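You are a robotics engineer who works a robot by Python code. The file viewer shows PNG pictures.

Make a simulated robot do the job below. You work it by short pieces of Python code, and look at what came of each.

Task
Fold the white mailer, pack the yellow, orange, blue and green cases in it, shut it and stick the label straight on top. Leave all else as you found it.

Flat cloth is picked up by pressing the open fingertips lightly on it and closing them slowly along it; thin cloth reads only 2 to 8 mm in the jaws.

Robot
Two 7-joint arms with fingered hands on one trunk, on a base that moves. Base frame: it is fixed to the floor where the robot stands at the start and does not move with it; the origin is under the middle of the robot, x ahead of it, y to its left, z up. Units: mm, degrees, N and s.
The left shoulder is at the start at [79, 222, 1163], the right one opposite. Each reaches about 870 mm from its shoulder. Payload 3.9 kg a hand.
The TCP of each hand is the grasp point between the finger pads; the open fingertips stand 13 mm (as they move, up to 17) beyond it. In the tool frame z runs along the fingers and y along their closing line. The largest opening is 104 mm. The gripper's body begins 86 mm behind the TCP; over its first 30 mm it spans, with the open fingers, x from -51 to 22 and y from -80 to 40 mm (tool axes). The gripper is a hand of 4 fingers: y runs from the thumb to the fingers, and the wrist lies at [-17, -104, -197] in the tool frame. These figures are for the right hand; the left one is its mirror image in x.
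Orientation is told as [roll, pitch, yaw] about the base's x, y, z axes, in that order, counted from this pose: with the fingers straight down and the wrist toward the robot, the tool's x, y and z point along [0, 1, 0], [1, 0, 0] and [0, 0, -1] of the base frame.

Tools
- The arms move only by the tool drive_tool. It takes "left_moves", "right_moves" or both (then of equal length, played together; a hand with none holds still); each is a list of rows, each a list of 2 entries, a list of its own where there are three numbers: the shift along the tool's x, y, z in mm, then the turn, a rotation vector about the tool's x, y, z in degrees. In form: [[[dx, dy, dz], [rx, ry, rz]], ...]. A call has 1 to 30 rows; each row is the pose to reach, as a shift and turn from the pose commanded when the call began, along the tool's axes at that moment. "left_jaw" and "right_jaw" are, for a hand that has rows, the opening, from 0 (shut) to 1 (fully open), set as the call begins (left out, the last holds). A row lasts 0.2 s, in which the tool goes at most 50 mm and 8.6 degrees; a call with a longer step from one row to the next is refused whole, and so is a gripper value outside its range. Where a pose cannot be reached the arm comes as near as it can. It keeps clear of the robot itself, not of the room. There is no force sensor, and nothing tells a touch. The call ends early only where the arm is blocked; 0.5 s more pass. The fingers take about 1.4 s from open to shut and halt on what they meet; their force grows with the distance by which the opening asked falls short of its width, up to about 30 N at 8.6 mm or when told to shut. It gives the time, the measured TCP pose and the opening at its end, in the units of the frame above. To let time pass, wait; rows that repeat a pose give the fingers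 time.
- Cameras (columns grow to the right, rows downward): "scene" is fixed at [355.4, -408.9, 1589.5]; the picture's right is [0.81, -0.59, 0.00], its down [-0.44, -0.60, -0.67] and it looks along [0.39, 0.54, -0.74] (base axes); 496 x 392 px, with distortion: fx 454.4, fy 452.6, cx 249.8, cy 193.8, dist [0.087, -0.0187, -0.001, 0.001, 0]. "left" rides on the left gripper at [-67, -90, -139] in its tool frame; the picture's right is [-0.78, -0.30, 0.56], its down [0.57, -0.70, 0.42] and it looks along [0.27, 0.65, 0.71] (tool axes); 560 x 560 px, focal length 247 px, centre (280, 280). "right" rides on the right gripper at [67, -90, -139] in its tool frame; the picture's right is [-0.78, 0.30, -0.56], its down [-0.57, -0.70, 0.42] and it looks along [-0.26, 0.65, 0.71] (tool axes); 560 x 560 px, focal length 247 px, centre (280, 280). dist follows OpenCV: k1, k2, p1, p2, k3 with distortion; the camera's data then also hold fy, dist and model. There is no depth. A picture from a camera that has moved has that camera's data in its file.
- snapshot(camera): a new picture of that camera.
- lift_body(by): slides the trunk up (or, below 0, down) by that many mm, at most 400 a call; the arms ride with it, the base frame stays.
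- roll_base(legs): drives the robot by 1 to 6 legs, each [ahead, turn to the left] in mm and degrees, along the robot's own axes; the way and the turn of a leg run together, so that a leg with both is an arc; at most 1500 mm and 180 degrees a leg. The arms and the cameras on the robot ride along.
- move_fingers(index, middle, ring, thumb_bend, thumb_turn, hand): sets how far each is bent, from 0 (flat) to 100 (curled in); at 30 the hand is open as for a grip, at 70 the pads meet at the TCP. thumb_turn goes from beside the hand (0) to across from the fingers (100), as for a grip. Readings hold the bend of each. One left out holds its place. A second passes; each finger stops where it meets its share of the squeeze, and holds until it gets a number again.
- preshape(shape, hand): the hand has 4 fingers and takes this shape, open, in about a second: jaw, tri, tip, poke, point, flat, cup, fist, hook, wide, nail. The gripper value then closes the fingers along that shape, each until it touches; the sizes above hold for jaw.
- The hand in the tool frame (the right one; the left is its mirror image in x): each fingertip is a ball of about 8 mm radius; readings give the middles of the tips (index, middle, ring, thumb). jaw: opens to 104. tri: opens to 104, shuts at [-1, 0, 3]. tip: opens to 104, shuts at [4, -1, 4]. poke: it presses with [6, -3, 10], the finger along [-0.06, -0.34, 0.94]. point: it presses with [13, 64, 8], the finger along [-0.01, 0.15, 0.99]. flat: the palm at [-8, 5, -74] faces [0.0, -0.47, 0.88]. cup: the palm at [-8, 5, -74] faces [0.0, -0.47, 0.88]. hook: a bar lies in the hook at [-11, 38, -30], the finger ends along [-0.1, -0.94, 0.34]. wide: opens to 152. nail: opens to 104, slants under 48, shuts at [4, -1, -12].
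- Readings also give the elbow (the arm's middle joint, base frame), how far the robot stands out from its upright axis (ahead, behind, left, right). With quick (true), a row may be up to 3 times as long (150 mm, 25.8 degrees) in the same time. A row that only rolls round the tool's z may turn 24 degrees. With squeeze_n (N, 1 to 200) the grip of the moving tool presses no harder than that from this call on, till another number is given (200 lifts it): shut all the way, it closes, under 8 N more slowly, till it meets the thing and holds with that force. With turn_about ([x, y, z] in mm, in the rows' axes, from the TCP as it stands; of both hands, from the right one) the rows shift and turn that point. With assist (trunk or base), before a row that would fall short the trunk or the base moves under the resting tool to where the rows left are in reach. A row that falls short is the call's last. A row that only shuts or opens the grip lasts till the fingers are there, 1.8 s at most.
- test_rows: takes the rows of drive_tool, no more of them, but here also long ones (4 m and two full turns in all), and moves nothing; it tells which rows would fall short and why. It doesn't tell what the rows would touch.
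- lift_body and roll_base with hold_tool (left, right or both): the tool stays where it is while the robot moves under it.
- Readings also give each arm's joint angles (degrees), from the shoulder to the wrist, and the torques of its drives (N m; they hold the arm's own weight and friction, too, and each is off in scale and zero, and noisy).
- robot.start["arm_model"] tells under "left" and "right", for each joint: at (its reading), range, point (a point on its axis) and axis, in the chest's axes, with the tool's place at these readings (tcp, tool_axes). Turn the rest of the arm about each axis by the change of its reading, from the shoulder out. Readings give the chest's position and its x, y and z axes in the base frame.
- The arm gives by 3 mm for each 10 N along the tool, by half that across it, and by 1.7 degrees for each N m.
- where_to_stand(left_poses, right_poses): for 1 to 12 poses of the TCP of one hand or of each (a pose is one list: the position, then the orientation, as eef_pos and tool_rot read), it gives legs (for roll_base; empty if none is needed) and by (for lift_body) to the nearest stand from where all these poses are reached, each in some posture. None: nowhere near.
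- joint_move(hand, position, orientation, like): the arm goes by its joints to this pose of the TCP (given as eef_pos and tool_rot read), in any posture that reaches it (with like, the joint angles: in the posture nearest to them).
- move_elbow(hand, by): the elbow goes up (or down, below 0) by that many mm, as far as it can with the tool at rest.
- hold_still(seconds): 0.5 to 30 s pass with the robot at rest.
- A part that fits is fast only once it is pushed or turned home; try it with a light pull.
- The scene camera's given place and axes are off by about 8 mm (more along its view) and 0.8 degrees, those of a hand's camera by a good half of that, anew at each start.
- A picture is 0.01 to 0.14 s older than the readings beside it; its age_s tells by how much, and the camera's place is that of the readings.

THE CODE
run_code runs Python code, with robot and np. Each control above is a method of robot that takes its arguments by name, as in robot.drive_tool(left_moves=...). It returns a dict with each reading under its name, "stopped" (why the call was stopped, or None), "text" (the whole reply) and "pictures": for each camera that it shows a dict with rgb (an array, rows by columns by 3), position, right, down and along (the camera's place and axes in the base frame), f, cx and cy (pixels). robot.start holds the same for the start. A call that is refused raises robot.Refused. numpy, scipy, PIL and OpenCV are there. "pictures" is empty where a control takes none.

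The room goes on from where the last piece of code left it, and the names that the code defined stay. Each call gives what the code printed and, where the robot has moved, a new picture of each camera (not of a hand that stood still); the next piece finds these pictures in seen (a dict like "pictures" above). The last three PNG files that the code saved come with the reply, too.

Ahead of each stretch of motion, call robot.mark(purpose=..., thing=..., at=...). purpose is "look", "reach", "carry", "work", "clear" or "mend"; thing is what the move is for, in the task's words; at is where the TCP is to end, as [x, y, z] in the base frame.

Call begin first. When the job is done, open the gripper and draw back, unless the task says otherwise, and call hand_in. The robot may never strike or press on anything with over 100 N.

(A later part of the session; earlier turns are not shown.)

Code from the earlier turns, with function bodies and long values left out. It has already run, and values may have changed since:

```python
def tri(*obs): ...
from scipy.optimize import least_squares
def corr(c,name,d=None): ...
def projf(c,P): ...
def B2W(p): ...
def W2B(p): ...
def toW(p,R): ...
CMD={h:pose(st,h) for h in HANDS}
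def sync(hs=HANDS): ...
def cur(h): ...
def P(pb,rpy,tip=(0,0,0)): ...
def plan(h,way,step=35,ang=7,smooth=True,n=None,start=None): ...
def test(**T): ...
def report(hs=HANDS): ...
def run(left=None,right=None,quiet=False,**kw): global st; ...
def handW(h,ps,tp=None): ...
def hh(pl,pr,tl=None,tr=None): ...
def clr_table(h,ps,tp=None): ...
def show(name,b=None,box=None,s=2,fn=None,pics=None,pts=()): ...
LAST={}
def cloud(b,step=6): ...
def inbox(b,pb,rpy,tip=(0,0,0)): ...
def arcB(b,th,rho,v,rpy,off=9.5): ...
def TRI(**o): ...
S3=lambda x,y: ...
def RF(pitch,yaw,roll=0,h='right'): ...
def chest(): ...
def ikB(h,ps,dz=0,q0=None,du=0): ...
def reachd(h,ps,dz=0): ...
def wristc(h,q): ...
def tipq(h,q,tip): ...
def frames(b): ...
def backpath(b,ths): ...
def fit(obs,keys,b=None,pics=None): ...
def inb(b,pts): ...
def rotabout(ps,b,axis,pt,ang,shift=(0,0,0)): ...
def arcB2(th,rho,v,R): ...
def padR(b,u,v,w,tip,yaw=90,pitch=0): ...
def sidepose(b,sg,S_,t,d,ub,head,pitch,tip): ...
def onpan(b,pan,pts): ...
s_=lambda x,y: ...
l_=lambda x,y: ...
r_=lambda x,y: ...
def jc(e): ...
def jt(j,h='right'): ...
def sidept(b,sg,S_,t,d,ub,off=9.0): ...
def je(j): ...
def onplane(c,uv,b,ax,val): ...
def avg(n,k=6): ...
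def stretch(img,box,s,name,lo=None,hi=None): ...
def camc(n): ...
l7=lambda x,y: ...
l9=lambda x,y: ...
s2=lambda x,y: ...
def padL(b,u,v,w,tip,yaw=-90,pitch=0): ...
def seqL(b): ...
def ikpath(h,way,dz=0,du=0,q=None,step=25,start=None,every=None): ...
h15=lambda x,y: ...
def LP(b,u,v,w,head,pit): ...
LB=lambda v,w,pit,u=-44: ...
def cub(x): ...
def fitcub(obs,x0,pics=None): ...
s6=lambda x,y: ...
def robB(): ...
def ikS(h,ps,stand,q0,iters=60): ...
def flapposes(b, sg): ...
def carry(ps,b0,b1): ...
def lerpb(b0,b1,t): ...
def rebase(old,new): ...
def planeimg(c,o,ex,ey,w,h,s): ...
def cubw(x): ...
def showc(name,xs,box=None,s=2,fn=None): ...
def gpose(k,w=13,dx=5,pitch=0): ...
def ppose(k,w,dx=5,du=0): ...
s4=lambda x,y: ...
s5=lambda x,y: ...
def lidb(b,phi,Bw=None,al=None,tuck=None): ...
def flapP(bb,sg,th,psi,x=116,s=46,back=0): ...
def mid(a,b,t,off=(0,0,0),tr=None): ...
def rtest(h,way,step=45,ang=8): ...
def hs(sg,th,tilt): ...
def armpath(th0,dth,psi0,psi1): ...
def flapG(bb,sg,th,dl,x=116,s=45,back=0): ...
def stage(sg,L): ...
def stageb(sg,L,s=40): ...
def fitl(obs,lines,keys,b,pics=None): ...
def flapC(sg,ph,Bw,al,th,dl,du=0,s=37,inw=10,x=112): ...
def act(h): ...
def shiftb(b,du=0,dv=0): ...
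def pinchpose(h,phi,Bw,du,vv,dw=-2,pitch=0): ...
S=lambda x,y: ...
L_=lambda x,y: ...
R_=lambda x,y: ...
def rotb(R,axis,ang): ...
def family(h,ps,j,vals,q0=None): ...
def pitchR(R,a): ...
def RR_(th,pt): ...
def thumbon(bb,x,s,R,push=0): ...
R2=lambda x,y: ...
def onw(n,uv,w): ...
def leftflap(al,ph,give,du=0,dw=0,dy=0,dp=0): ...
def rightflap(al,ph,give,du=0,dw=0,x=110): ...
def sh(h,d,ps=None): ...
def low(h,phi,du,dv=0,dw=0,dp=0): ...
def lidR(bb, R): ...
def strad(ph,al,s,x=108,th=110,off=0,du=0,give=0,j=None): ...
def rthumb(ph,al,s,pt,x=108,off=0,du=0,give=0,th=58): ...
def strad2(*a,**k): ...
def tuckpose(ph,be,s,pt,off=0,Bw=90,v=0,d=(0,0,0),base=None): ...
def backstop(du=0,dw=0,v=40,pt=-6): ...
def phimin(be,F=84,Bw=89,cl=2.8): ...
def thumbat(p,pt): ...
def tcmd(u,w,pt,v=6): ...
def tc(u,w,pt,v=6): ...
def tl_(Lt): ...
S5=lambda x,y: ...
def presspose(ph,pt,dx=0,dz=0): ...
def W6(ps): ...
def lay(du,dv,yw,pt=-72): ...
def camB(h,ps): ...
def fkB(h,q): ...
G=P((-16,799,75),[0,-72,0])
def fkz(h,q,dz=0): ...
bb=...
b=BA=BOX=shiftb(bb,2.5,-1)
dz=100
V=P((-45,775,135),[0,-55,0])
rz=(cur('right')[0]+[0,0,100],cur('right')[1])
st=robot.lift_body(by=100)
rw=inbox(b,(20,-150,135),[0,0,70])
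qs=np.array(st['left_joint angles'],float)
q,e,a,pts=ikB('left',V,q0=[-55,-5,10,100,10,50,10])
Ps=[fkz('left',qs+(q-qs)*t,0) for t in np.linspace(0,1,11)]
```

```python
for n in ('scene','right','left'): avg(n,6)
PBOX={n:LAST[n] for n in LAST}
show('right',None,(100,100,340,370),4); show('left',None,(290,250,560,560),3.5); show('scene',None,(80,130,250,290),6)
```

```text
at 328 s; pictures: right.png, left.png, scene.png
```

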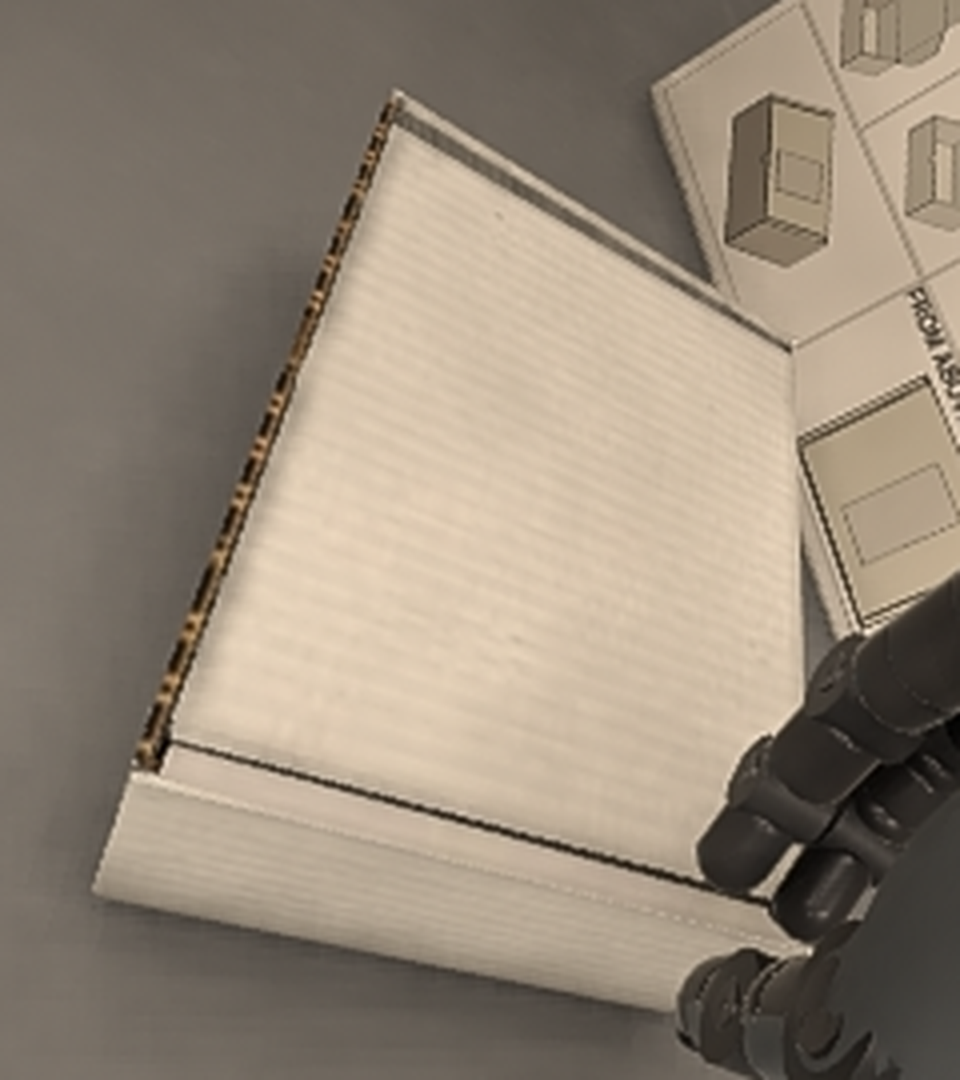

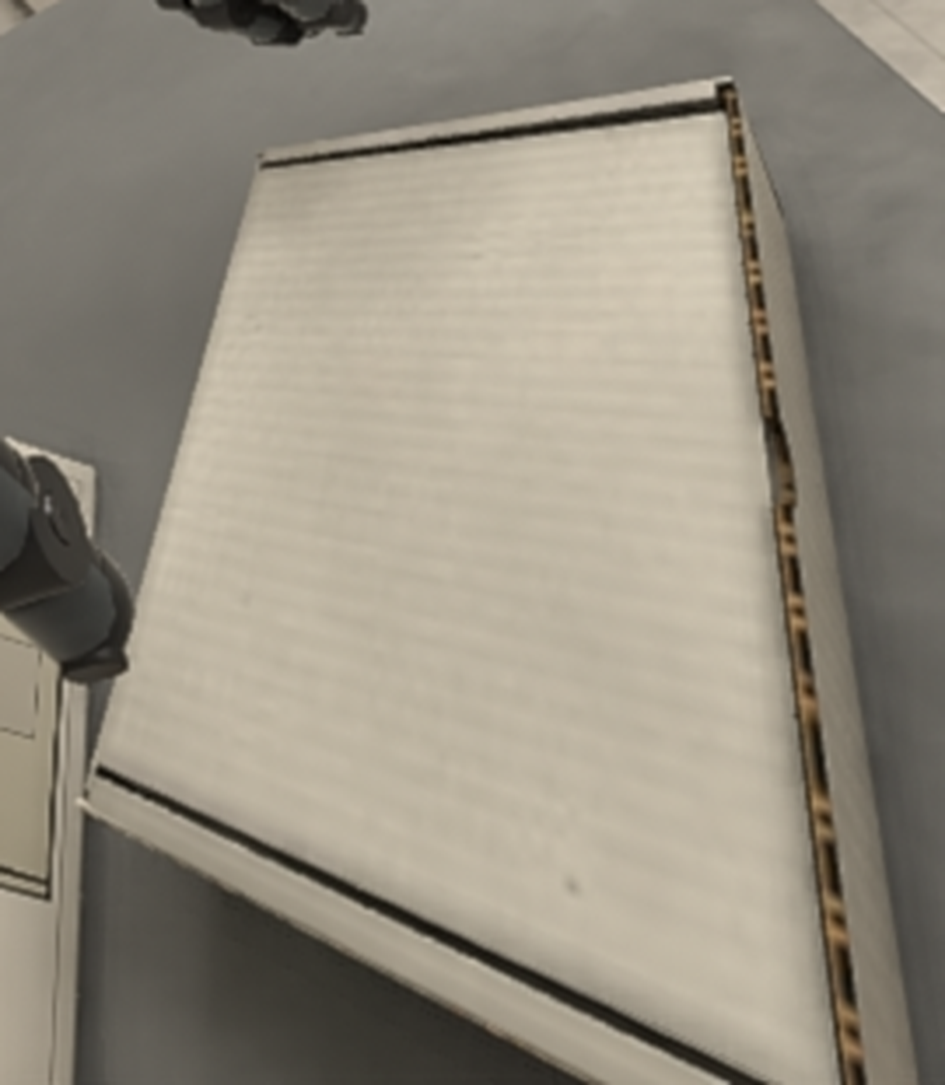

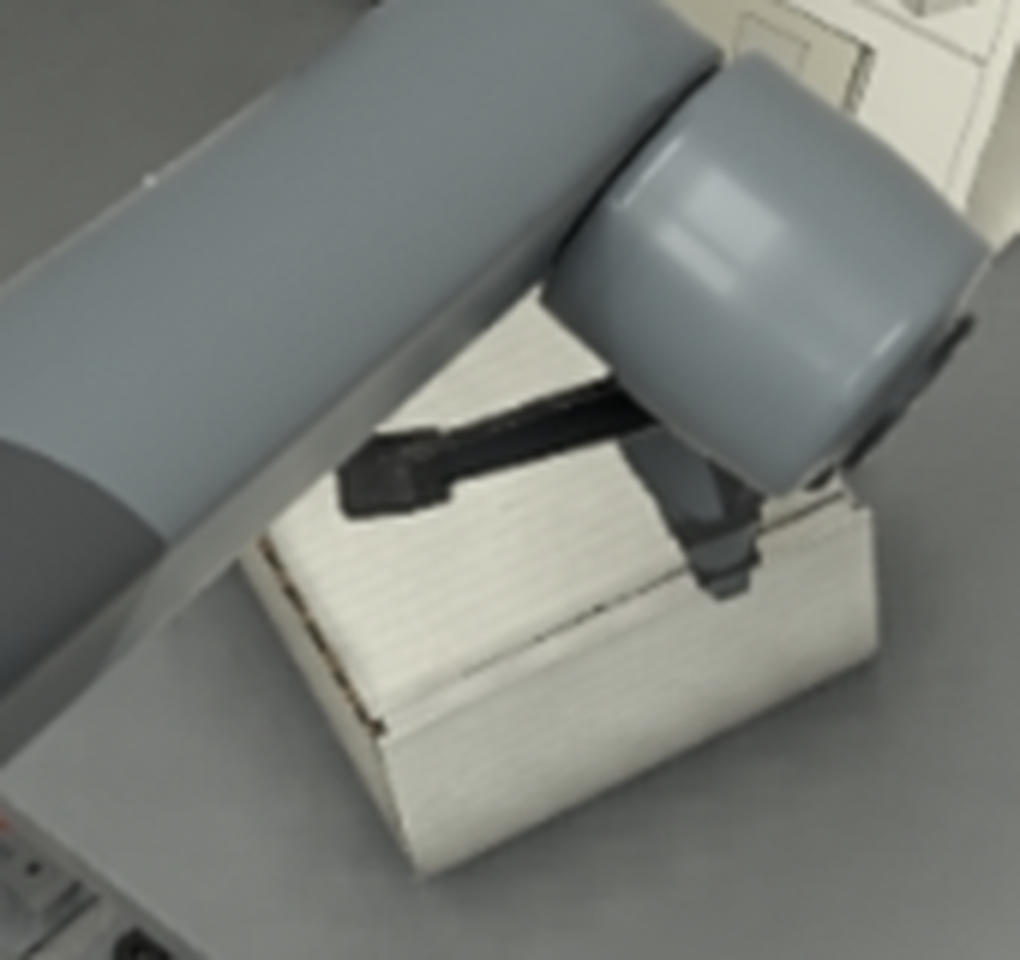

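```python
cR=lambda x,y:(100+x/4-.4,100+y/4-.4); cL=lambda x,y:(290+x/3.5-.36,250+y/3.5-.36); cS=lambda x,y:(80+x/6-.42,130+y/6-.42)
def cornerfit(obs,b,pics):
    C={n:corr(pics[n],n) for n in {o[0] for o in obs}}
    def f(x):
        G=frames(dict(b,du=x[0],dv=x[1],dyaw=x[2]))['base']
        return np.concatenate([projf(C[n],B2W((G@np.r_[p,1])[:3])[None])[0]-np.array(uv) for n,p,uv in obs])
    s=least_squares(f,[b['du'],b['dv'],b['dyaw']]); print(s.x.round(1),np.linalg.norm(s.fun.reshape(-1,2),axis=1).round(1)); return dict(b,du=s.x[0],dv=s.x[1],dyaw=s.x[2])
H=78.5;U=82.5;Vv=126.7
oR=[('right',(-U,-Vv,H),cR(131,768)),('right',(-U,Vv,H),cR(395,90)),('right',(U,Vv,H),cR(799,340)),('right',(-U,-Vv,1),cR(95,890))]
oL=[('left',(-U,-Vv,H),cL(733,77)),('left',(U,-Vv,H),cL(258,152)),('left',(U,Vv,H),cL(77,803))]
oS=[('scene',(-U,-Vv,H),cS(383,742)),('scene',(-U,-Vv,1),cS(420,878)),('scene',(U,-Vv,H),cS(872,512)),('scene',(U,-Vv,1),cS(878,650))]
for o in (oR,oL,oS): cornerfit(o,b,PBOX)
b=BA=BOX=cornerfit(oR+oL+oS,b,PBOX); G0=frames(b)['base']
print('lid front-right corner',inb(b,TRI(right=cR(170,738),left=cL(722,113))[0]),'back-left',inb(b,TRI(right=cR(790,352),left=cL(100,763))[0]))
w6=W6(V)
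robot.mark(purpose='reach',thing='label',at=B2W(V[0]).tolist())
st=robot.joint_move(hand='left',position=[float(x) for x in w6[:3]],orientation=[float(x) for x in w6[3:]],like=[float(x) for x in q])
print(st['stopped']); CMD['left']=toW(*V); report(['left'])
for n in ('scene','right','left'): avg(n,5)
show('left',None,None,2)
```

```text
[ 39.7 269.1 -20.6] [0.7 1.9 1.3 1.7]
[ 39.  271.8 -20.7] [1.6 1.6 1.8]
[ 39.4 267.7 -20.7] [0.8 0.8 1.  0.9]
[ 39.3 269.9 -20.5] [0.8 2.2 1.7 1.6 3.  2.3 1.5 1.7 0.3 1.9 0.3]
lid front-right corner [[ -78.5 -115.3   70.4]] back-left [[ 78.7 115.2  76. ]]
None
left tcp [-45.3 775.2 136.1] rpy [ -0.4 -54.9   0.5] err [-0.3  0.2  1.1] [-0.2  0.1  0.1] w 100.0 q [-55.  64. -37. 117.  92.  93. -36.] elb [-265.  918.  490.]
    tips [[-9.1, 762.8, 182.7], [-7.6, 786.3, 182.5], [-10.5, 810.4, 184.0], [-79.1, 773.7, 86.2]] bend [30.0, 30.0, 30.0, 18.0, 97.0]
at 332 s; pictures: scene, left, left.png
```

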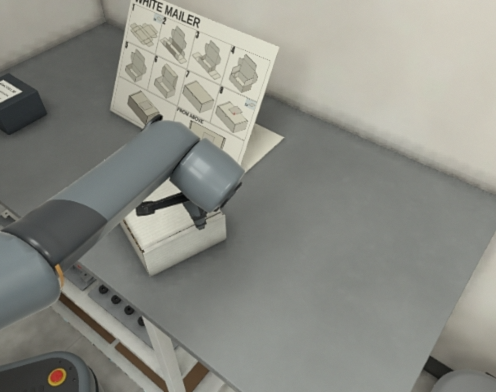

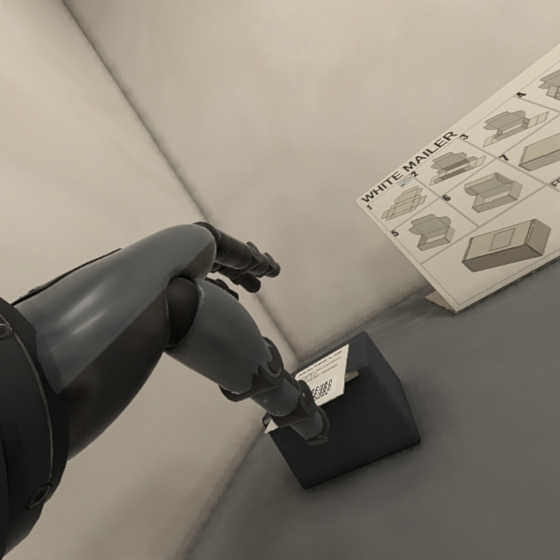

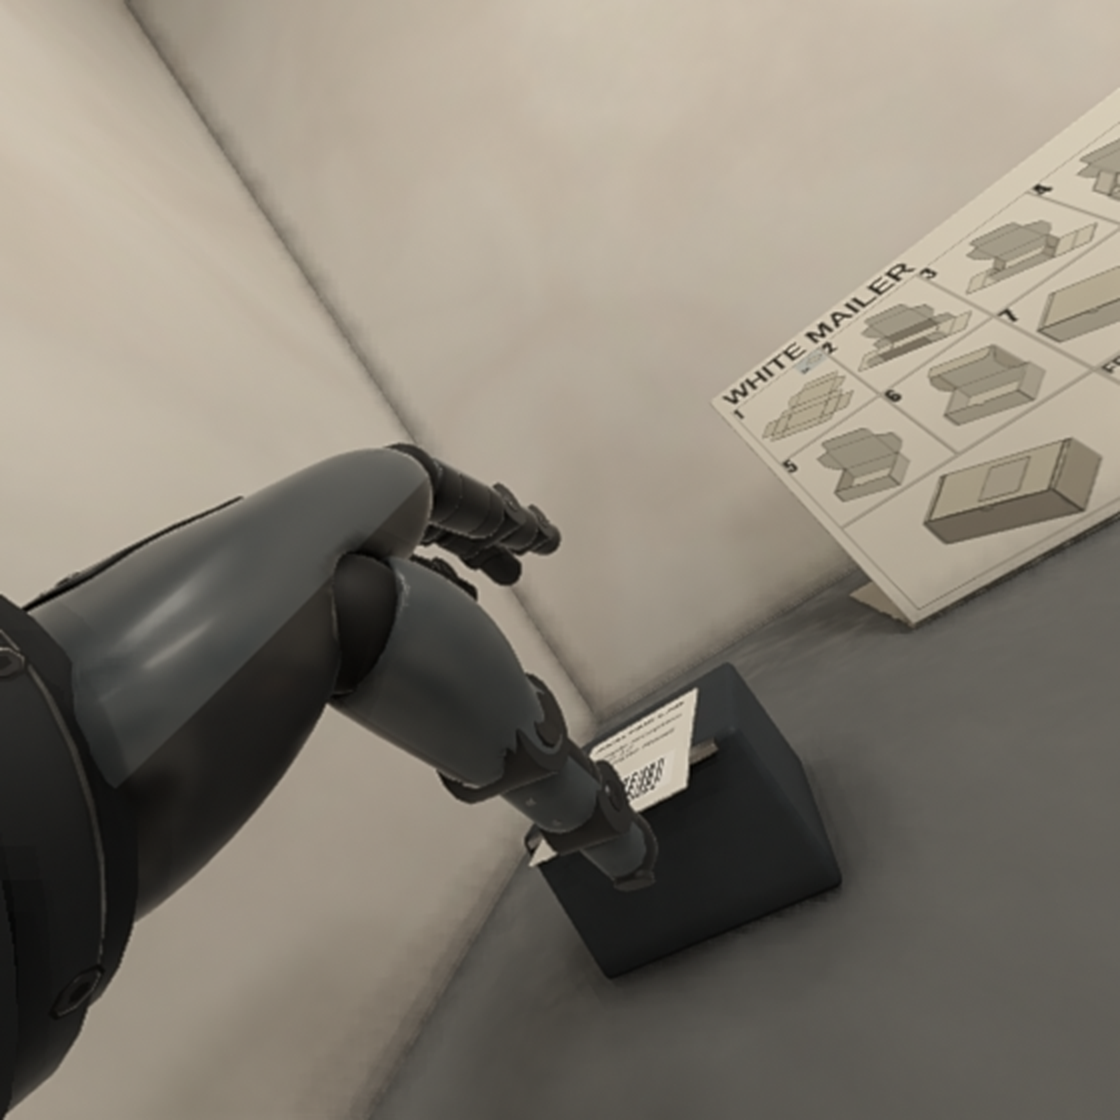

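```python
avg('left',10); avg('scene',10); PLAB={n:LAST[n] for n in LAST}
show('left',None,(250,315,430,495),6); show('scene',None,(0,60,70,140),12); c=corr(PBOX['right'],'right'); show('right',None,(140,0,240,80),10,pics=PBOX)
```

```text
at 332 s; pictures: left.png, scene.png, right.png
```

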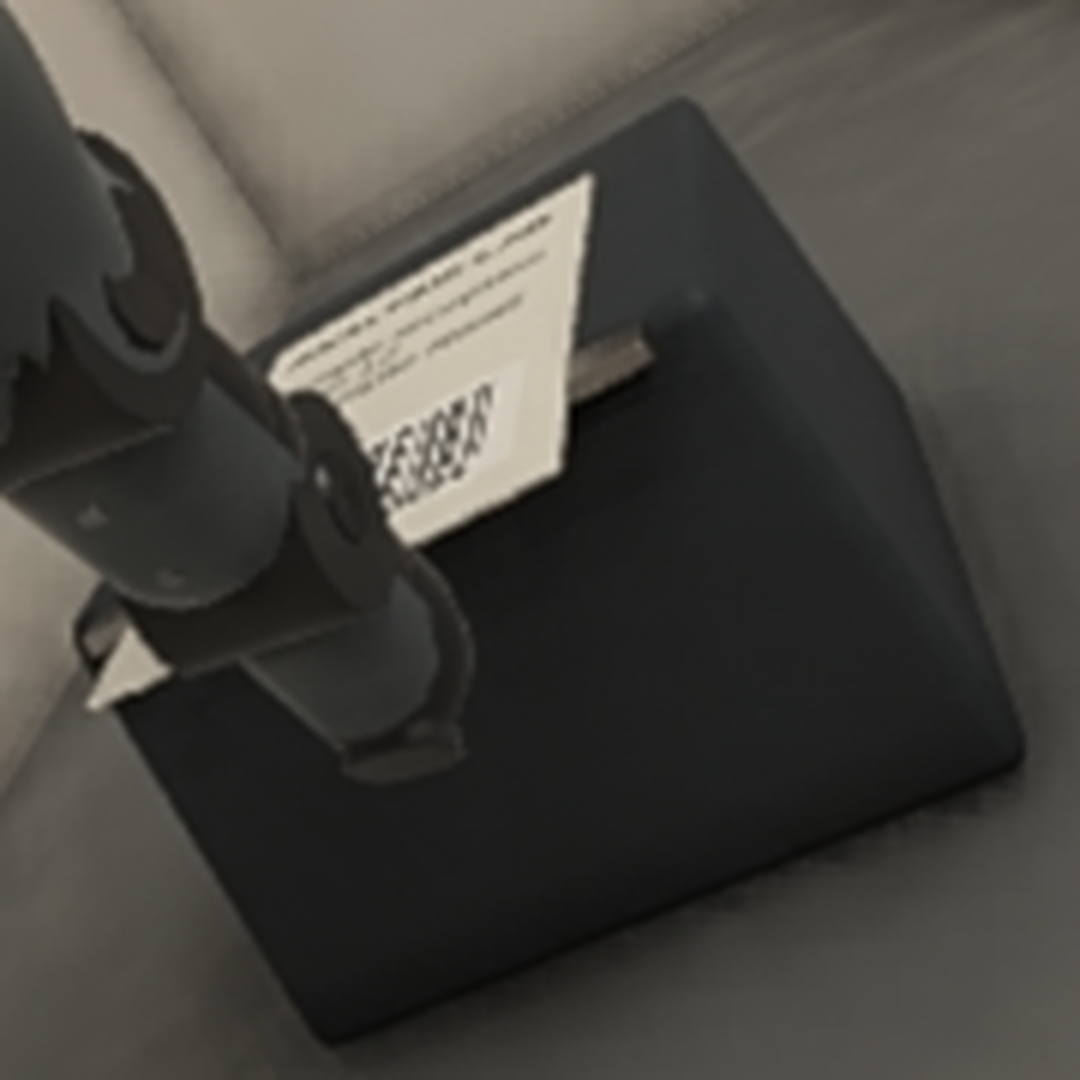

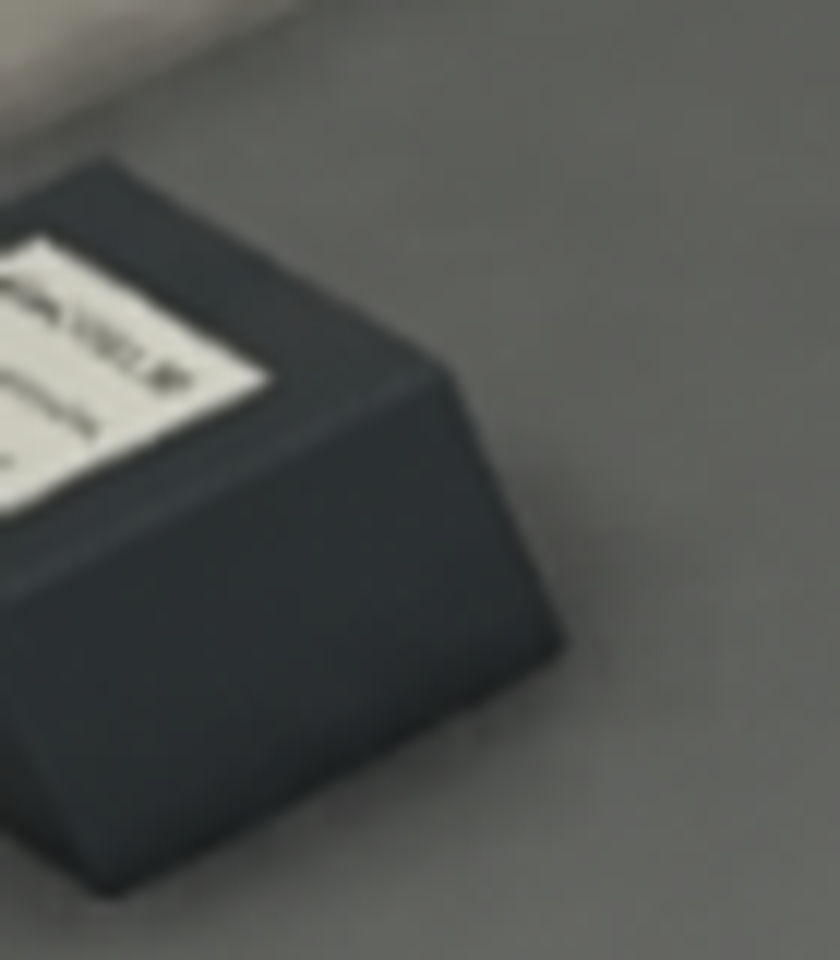

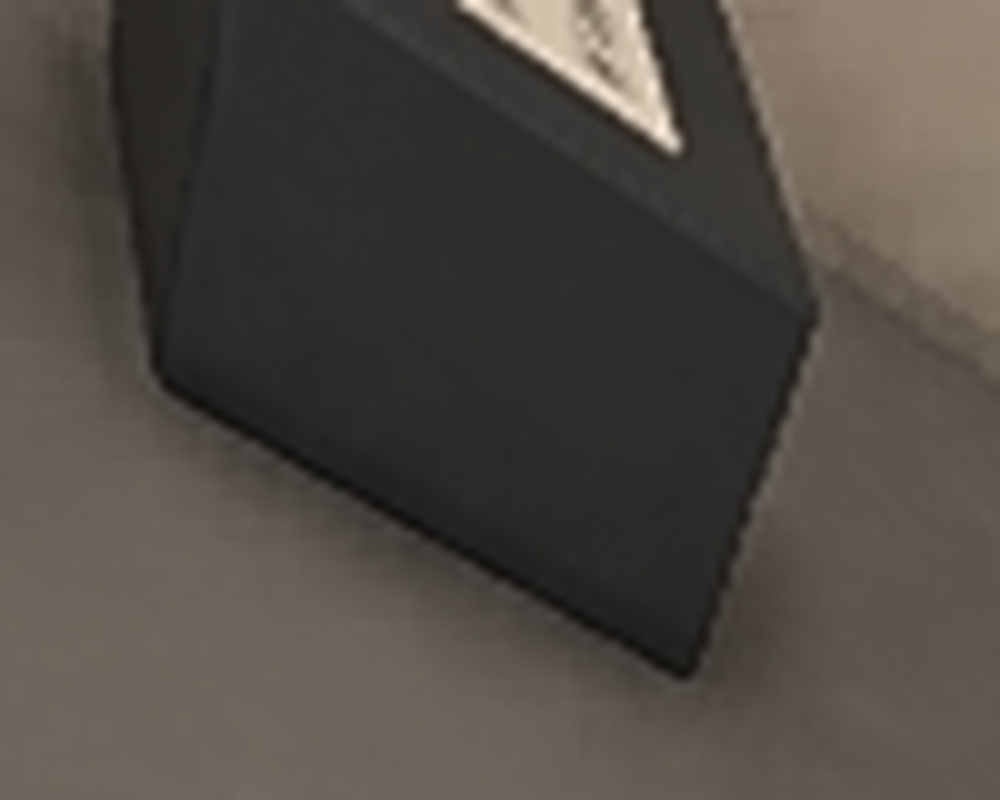

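```python
cL=lambda x,y:(250+x/6-.42,315+y/6-.42); cS=lambda x,y:(x/12-.46,60+y/12-.46)
print('label far right',TRI(left=cL(594,173),scene=cS(274,378)))
print('label far left',TRI(left=cL(278,356),scene=cS(42,234)))
print('block top far right',TRI(left=cL(688,97),scene=cS(450,368)))
print('block bot near right',TRI(left=cL(1027,762),scene=cS(110,903)),onw('left',cL(1027,762),0),onw('left',cL(330,1048),0))
for w in (70,73,76,79):
    print(w,[onw('left',cL(*p),w).round(1).tolist() for p in [(594,173),(562,472),(86,710),(705,290),(655,355),(640,325)]])
```

```text
label far right (array([ 82.8, 762.5,  72.8]), [0.7, 0.7])
label far left (array([ 83.7, 839.9,  73.3]), [0.2, 0.2])
block top far right (array([107.9, 742. ,  70.4]), [0.7, 0.7])
block bot near right (array([  1. , 744.2,  -0.8]), [0.8, 0.8]) [  1.1 744.5   0. ] [  2.8 859.1   0. ]
70 [[97.0, 765.5, 70.0], [-25.7, 767.1, 70.0], [-22.0, 846.6, 70.0], [6.6, 744.9, 70.0], [-6.1, 753.3, 70.0], [6.8, 755.6, 70.0]]
73 [[84.4, 763.1, 73.0], [-33.3, 764.7, 73.0], [-29.8, 840.9, 73.0], [-2.3, 743.3, 73.0], [-14.5, 751.4, 73.0], [-2.1, 753.6, 73.0]]
76 [[71.8, 760.8, 76.0], [-40.9, 762.2, 76.0], [-37.6, 835.1, 76.0], [-11.3, 741.8, 76.0], [-22.9, 749.6, 76.0], [-11.1, 751.6, 76.0]]
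79 [[59.1, 758.4, 79.0], [-48.5, 759.8, 79.0], [-45.3, 829.4, 79.0], [-20.2, 740.3, 79.0], [-31.3, 747.7, 79.0], [-20.0, 749.6, 79.0]]
at 332 s; pictures: none, as the robot has not moved
```

```python
GP=[0,-73,-1]
pre0=P((-54,795,105),[0,-66,-1]); pre=P((-50,802.5,76),GP); G=P((-21,802,75),GP)
for ps in (pre0,pre,G): print(clr_table('left',ps,jt(.5)),camB('left',ps)[0].round())
print(ikpath('left',[pre0,pre,G]))
test(left=plan('left',[pre0,pre,G],step=20))
```

```text
(64.5, 'thumb') [-219.  731.   79.]
(32.0, 'thumb') [-210.  738.   31.]
(31.0, 'thumb') [-181.  738.   30.]
[([-49, 50, -39, 97, 78, 98, -28], 0, [-298, 896, 432]), ([-45, 34, -30, 78, 65, 97, -19], 0, [-337, 852, 378]), ([-44, 30, -22, 77, 60, 90, -17], 0, [-346, 840, 368])]
every row is in reach
left fingertips at the last pose, as now bent (base frame): [[384.0, 675.0, 983.0], [379.0, 698.0, 983.0], [370.0, 720.0, 984.0], [345.0, 677.0, 869.0]]
at 332 s; pictures: scene
```

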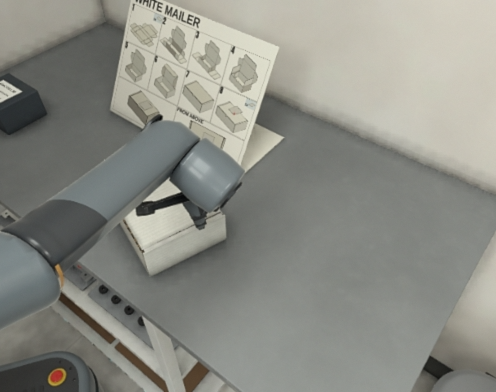

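```python
robot.mark(purpose='reach',thing='label',at=B2W(G[0]).tolist())
st=robot.preshape(shape='tri',hand='left')
run(left=plan('left',[pre0,pre],step=18,ang=5),left_jaw=0.42)
print(st['left_fingertips'])
avg('left',8)
show('left',None,(160,200,440,480),4,pts=[(-33.3,764.7,73),(-29.8,840.9,73),(-9,753,71),(1,744.5,0),(2.8,859,0)])
```

```text
left tcp [-53.4 803.6  74.7] rpy [ -0.8 -72.9  -0.6] err [-3.4  1.1 -1.3] [-0.2  0.1 -0.4] w 43.5 q [-40.  42. -42.  79.  75. 104. -21.] elb [-297.  862.  381.]
    tips [[-40.9, 793.6, 100.6], [-41.0, 815.4, 101.7], [-106.0, 834.9, 83.9], [-59.4, 804.2, 44.9]] bend [54.0, 54.0, 95.0, 53.0, 100.0]
[[-9.8, 28.5, 4.6], [12.0, 29.4, 3.6], [30.0, -6.8, -53.7], [0.6, -30.3, 3.0]]
at 334 s; pictures: scene, left, left.png
```

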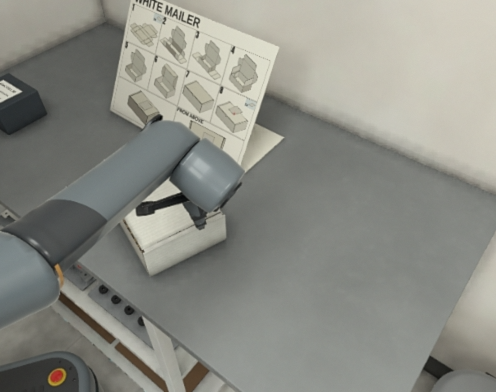

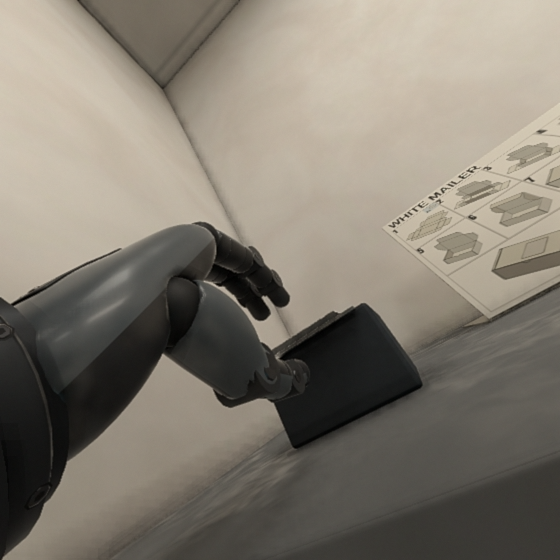

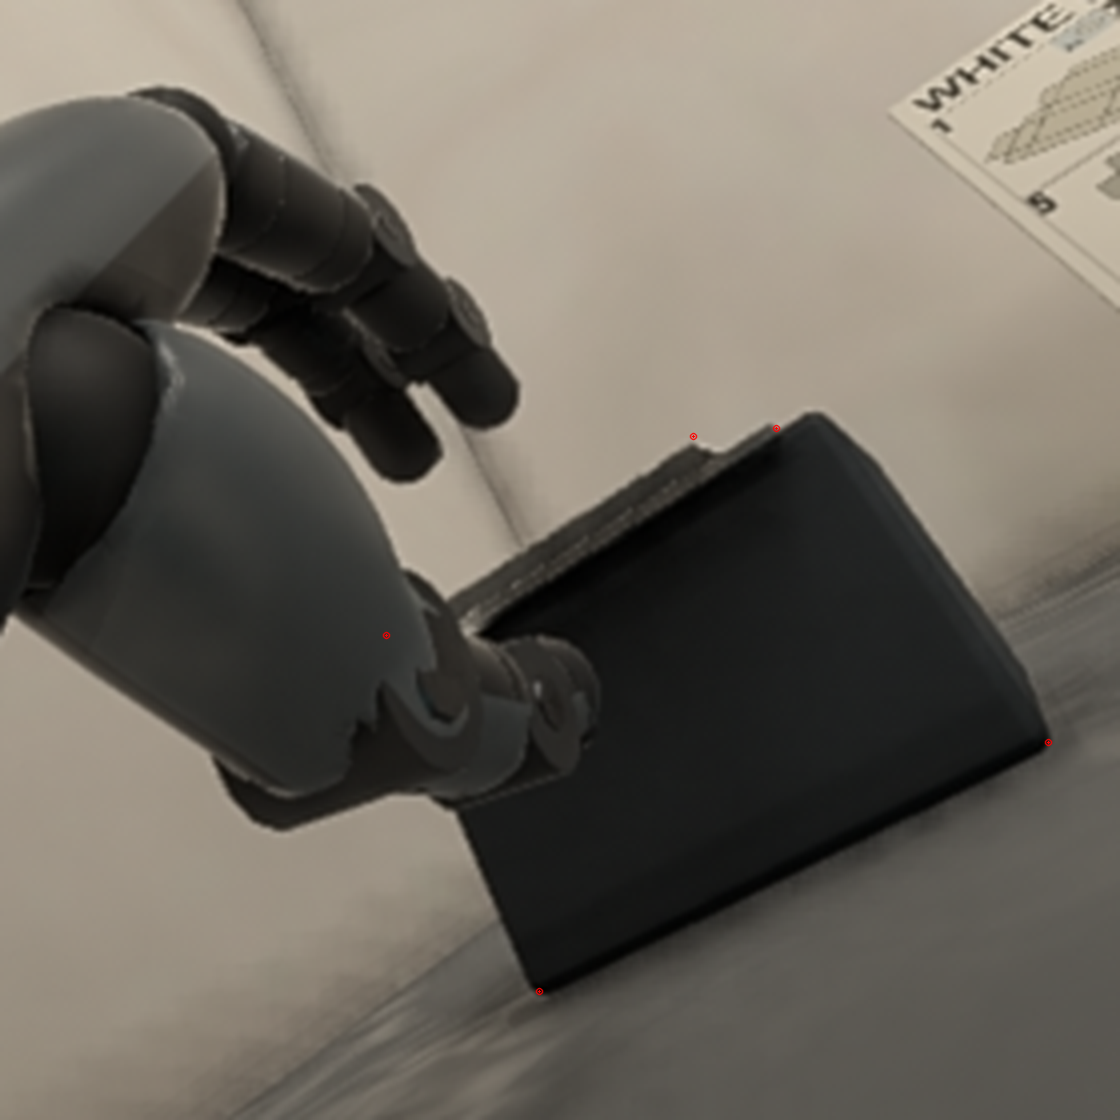

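```python
c2=lambda x,y:(160+x/4-.38,200+y/4-.38)
for nm,a,c in [('label corner',cL(562,472),c2(699,445)),('bar corner',cL(655,353),c2(769,425))]:
    p,e=tri((corr(PLAB['left'],'left'),a),(corr(LAST['left'],'left'),c)); print(nm,W2B(p).round(1),e)
G=P((-18.5,801,75.5),GP)
run(left=plan('left',[G],step=10))
avg('left',6); show('left',None,(160,200,440,480),4)
```

```text
label corner [-30.2 765.4  71.7] [0.3, 0.3]
bar corner [ -9.7 753.1  71.7] [0.7, 0.7]
left tcp [-18.3 801.1  74.2] rpy [ -0.5 -72.8  -0.6] err [ 0.2  0.1 -1.3] [-0.1  0.2 -0.1] w 43.8 q [-40.  41. -36.  79.  74.  99. -21.] elb [-298.  864.  379.]
    tips [[-6.0, 791.4, 100.4], [-5.1, 811.8, 101.6], [-71.0, 832.2, 83.5], [-24.8, 800.9, 43.3]] bend [54.0, 53.0, 95.0, 52.0, 100.0]
at 336 s; pictures: scene, left, left.png
```

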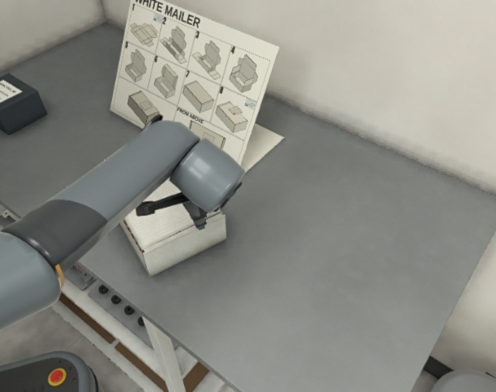

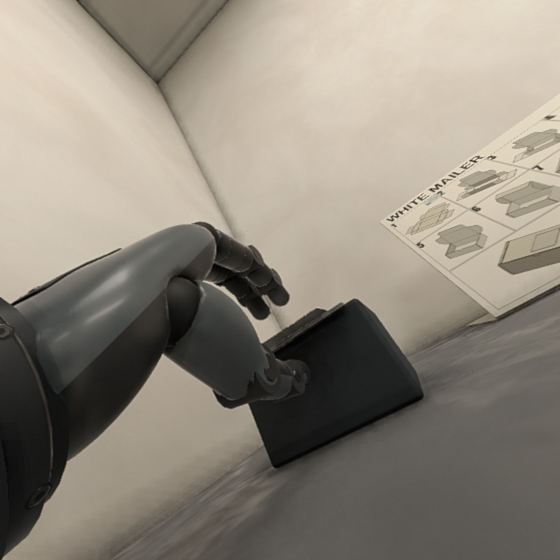

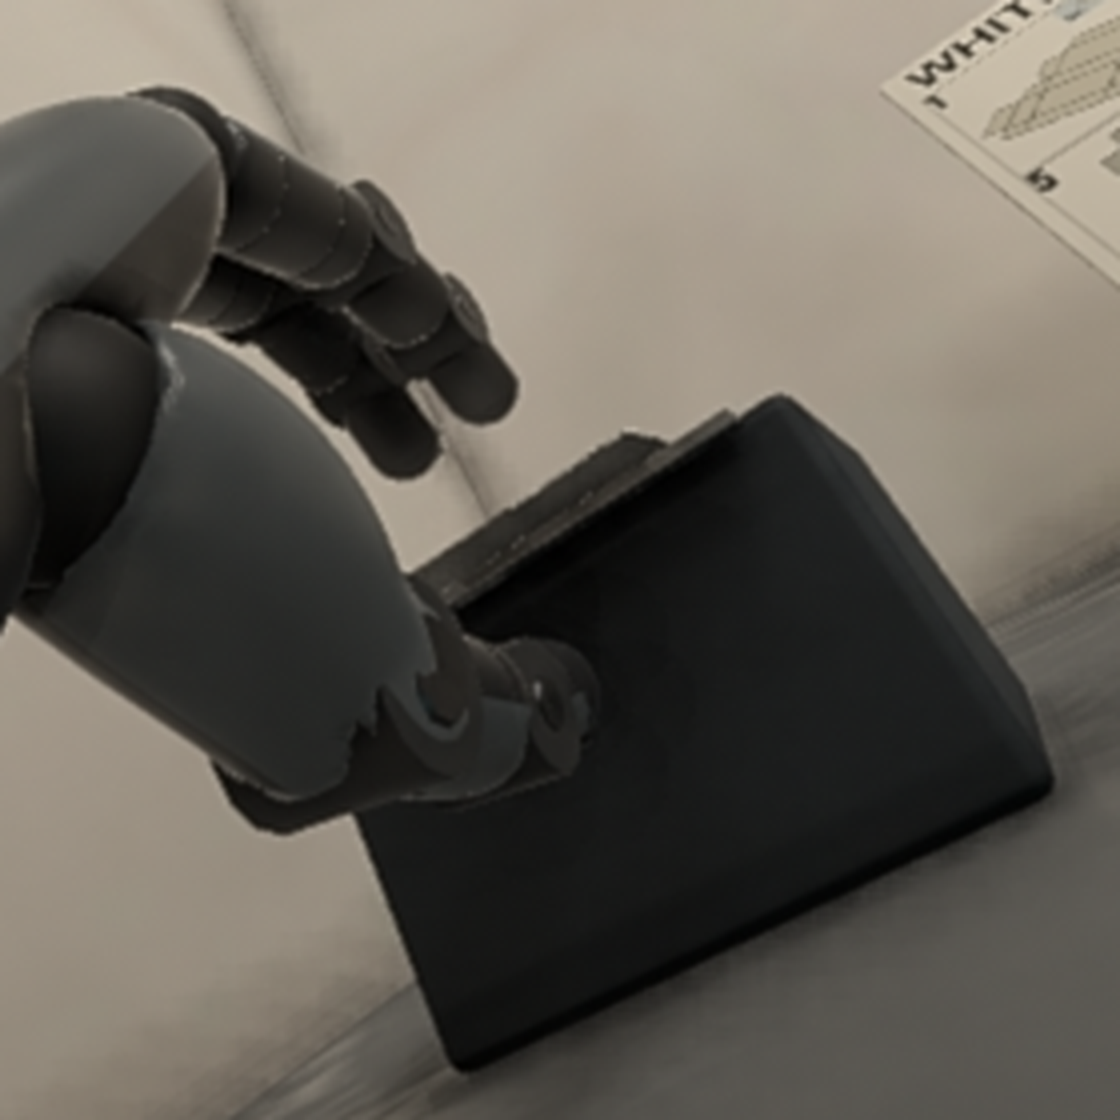

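```python
robot.mark(purpose='reach',thing='label',at=B2W(G[0]).tolist())
run(left=[cur('left')],left_jaw=0.0,squeeze_n=10)
print(st['left_fingertips'])
avg('left',6); avg('scene',6); show('left',None,(160,200,440,480),4); show('scene',None,(0,60,70,140),10)
```

```text
left tcp [-18.7 801.1  74.2] rpy [ -0.5 -72.8  -0.6] err [-0.2  0.1 -1.3] [-0.1  0.2 -0.1] w 0.9 q [-40.  41. -36.  79.  74.  99. -21.] elb [-298.  864.  379.]
    tips [[-14.6, 794.5, 79.1], [-12.8, 812.0, 78.7], [-71.4, 832.2, 83.5], [-18.1, 801.2, 64.9]] bend [71.0, 70.0, 95.0, 69.0, 100.0]
[[-6.6, 5.9, 2.6], [11.0, 6.0, 4.1], [30.0, -6.8, -53.7], [0.1, -8.7, 3.4]]
at 338 s; pictures: scene, left, left.png, scene.png
```

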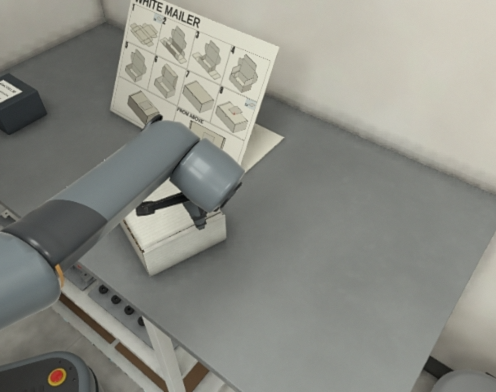

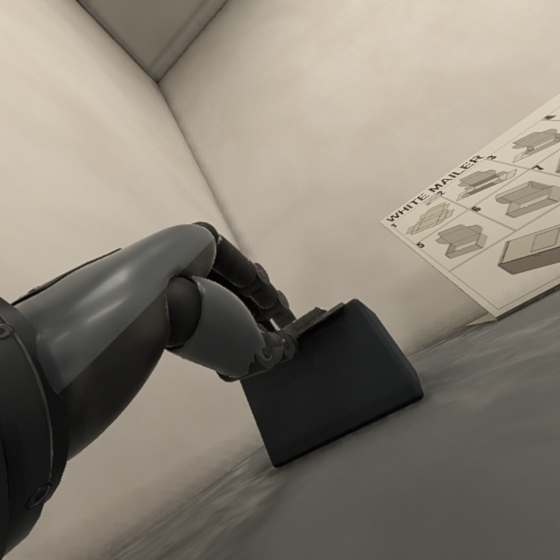

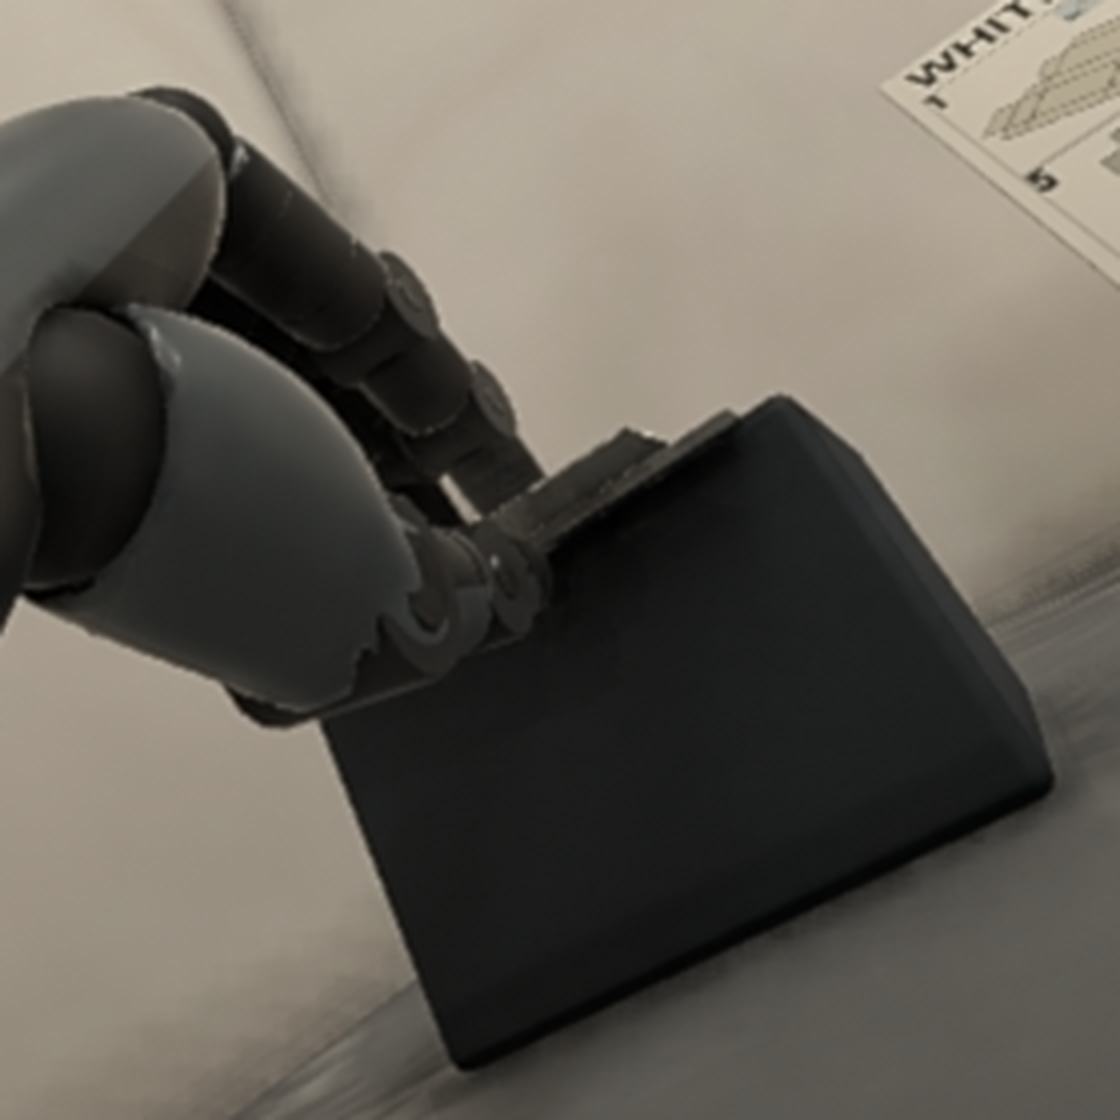

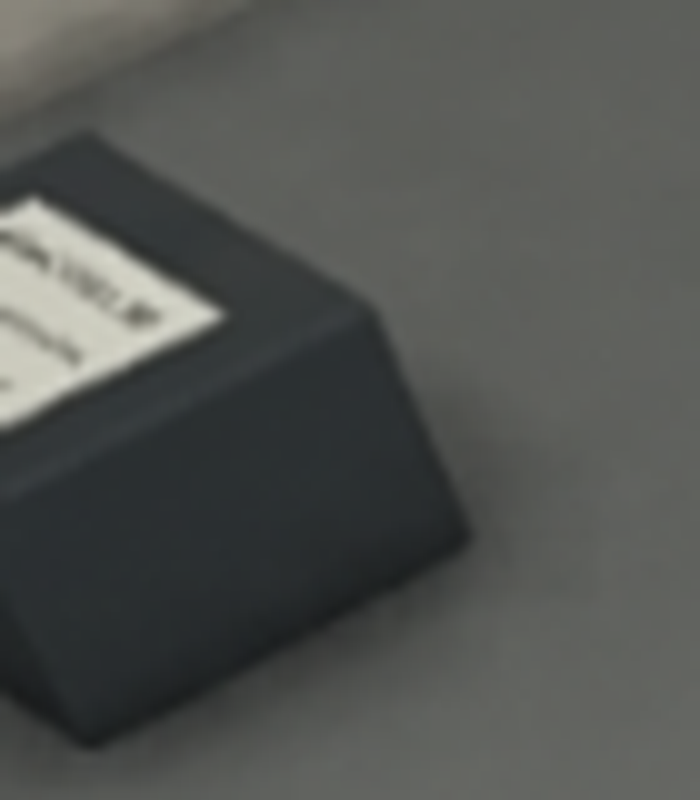

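```python
p,R=cur('left')
way=[(p+[-2,0,12],R),(p+[-8,0,30],R)]
robot.mark(purpose='carry',thing='label',at=B2W(way[-1][0]).tolist())
run(left=plan('left',way,step=6))
print(st['left_fingertips'])
avg('left',6); avg('scene',6); show('left',None,(160,200,440,480),4); show('scene',None,(0,50,70,140),10)
```

```text
left tcp [-25.8 801.  107.6] rpy [  0.5 -72.9  -1.7] err [ 0.7 -0.   2.1] [ 0.1  0.1 -0.3] w 0.0 q [-46.  45. -34.  89.  73.  98. -25.] elb [-304.  880.  407.]
    tips [[-21.8, 794.3, 112.5], [-20.7, 811.9, 109.8], [-87.4, 832.6, 121.5], [-26.1, 800.6, 100.0]] bend [71.0, 71.0, 100.0, 70.0, 100.0]
[[-6.6, 5.9, 2.6], [11.0, 3.5, 4.1], [30.3, -5.1, -63.5], [-0.4, -7.3, 2.0]]
at 340 s; pictures: scene, left, left.png, scene.png
```

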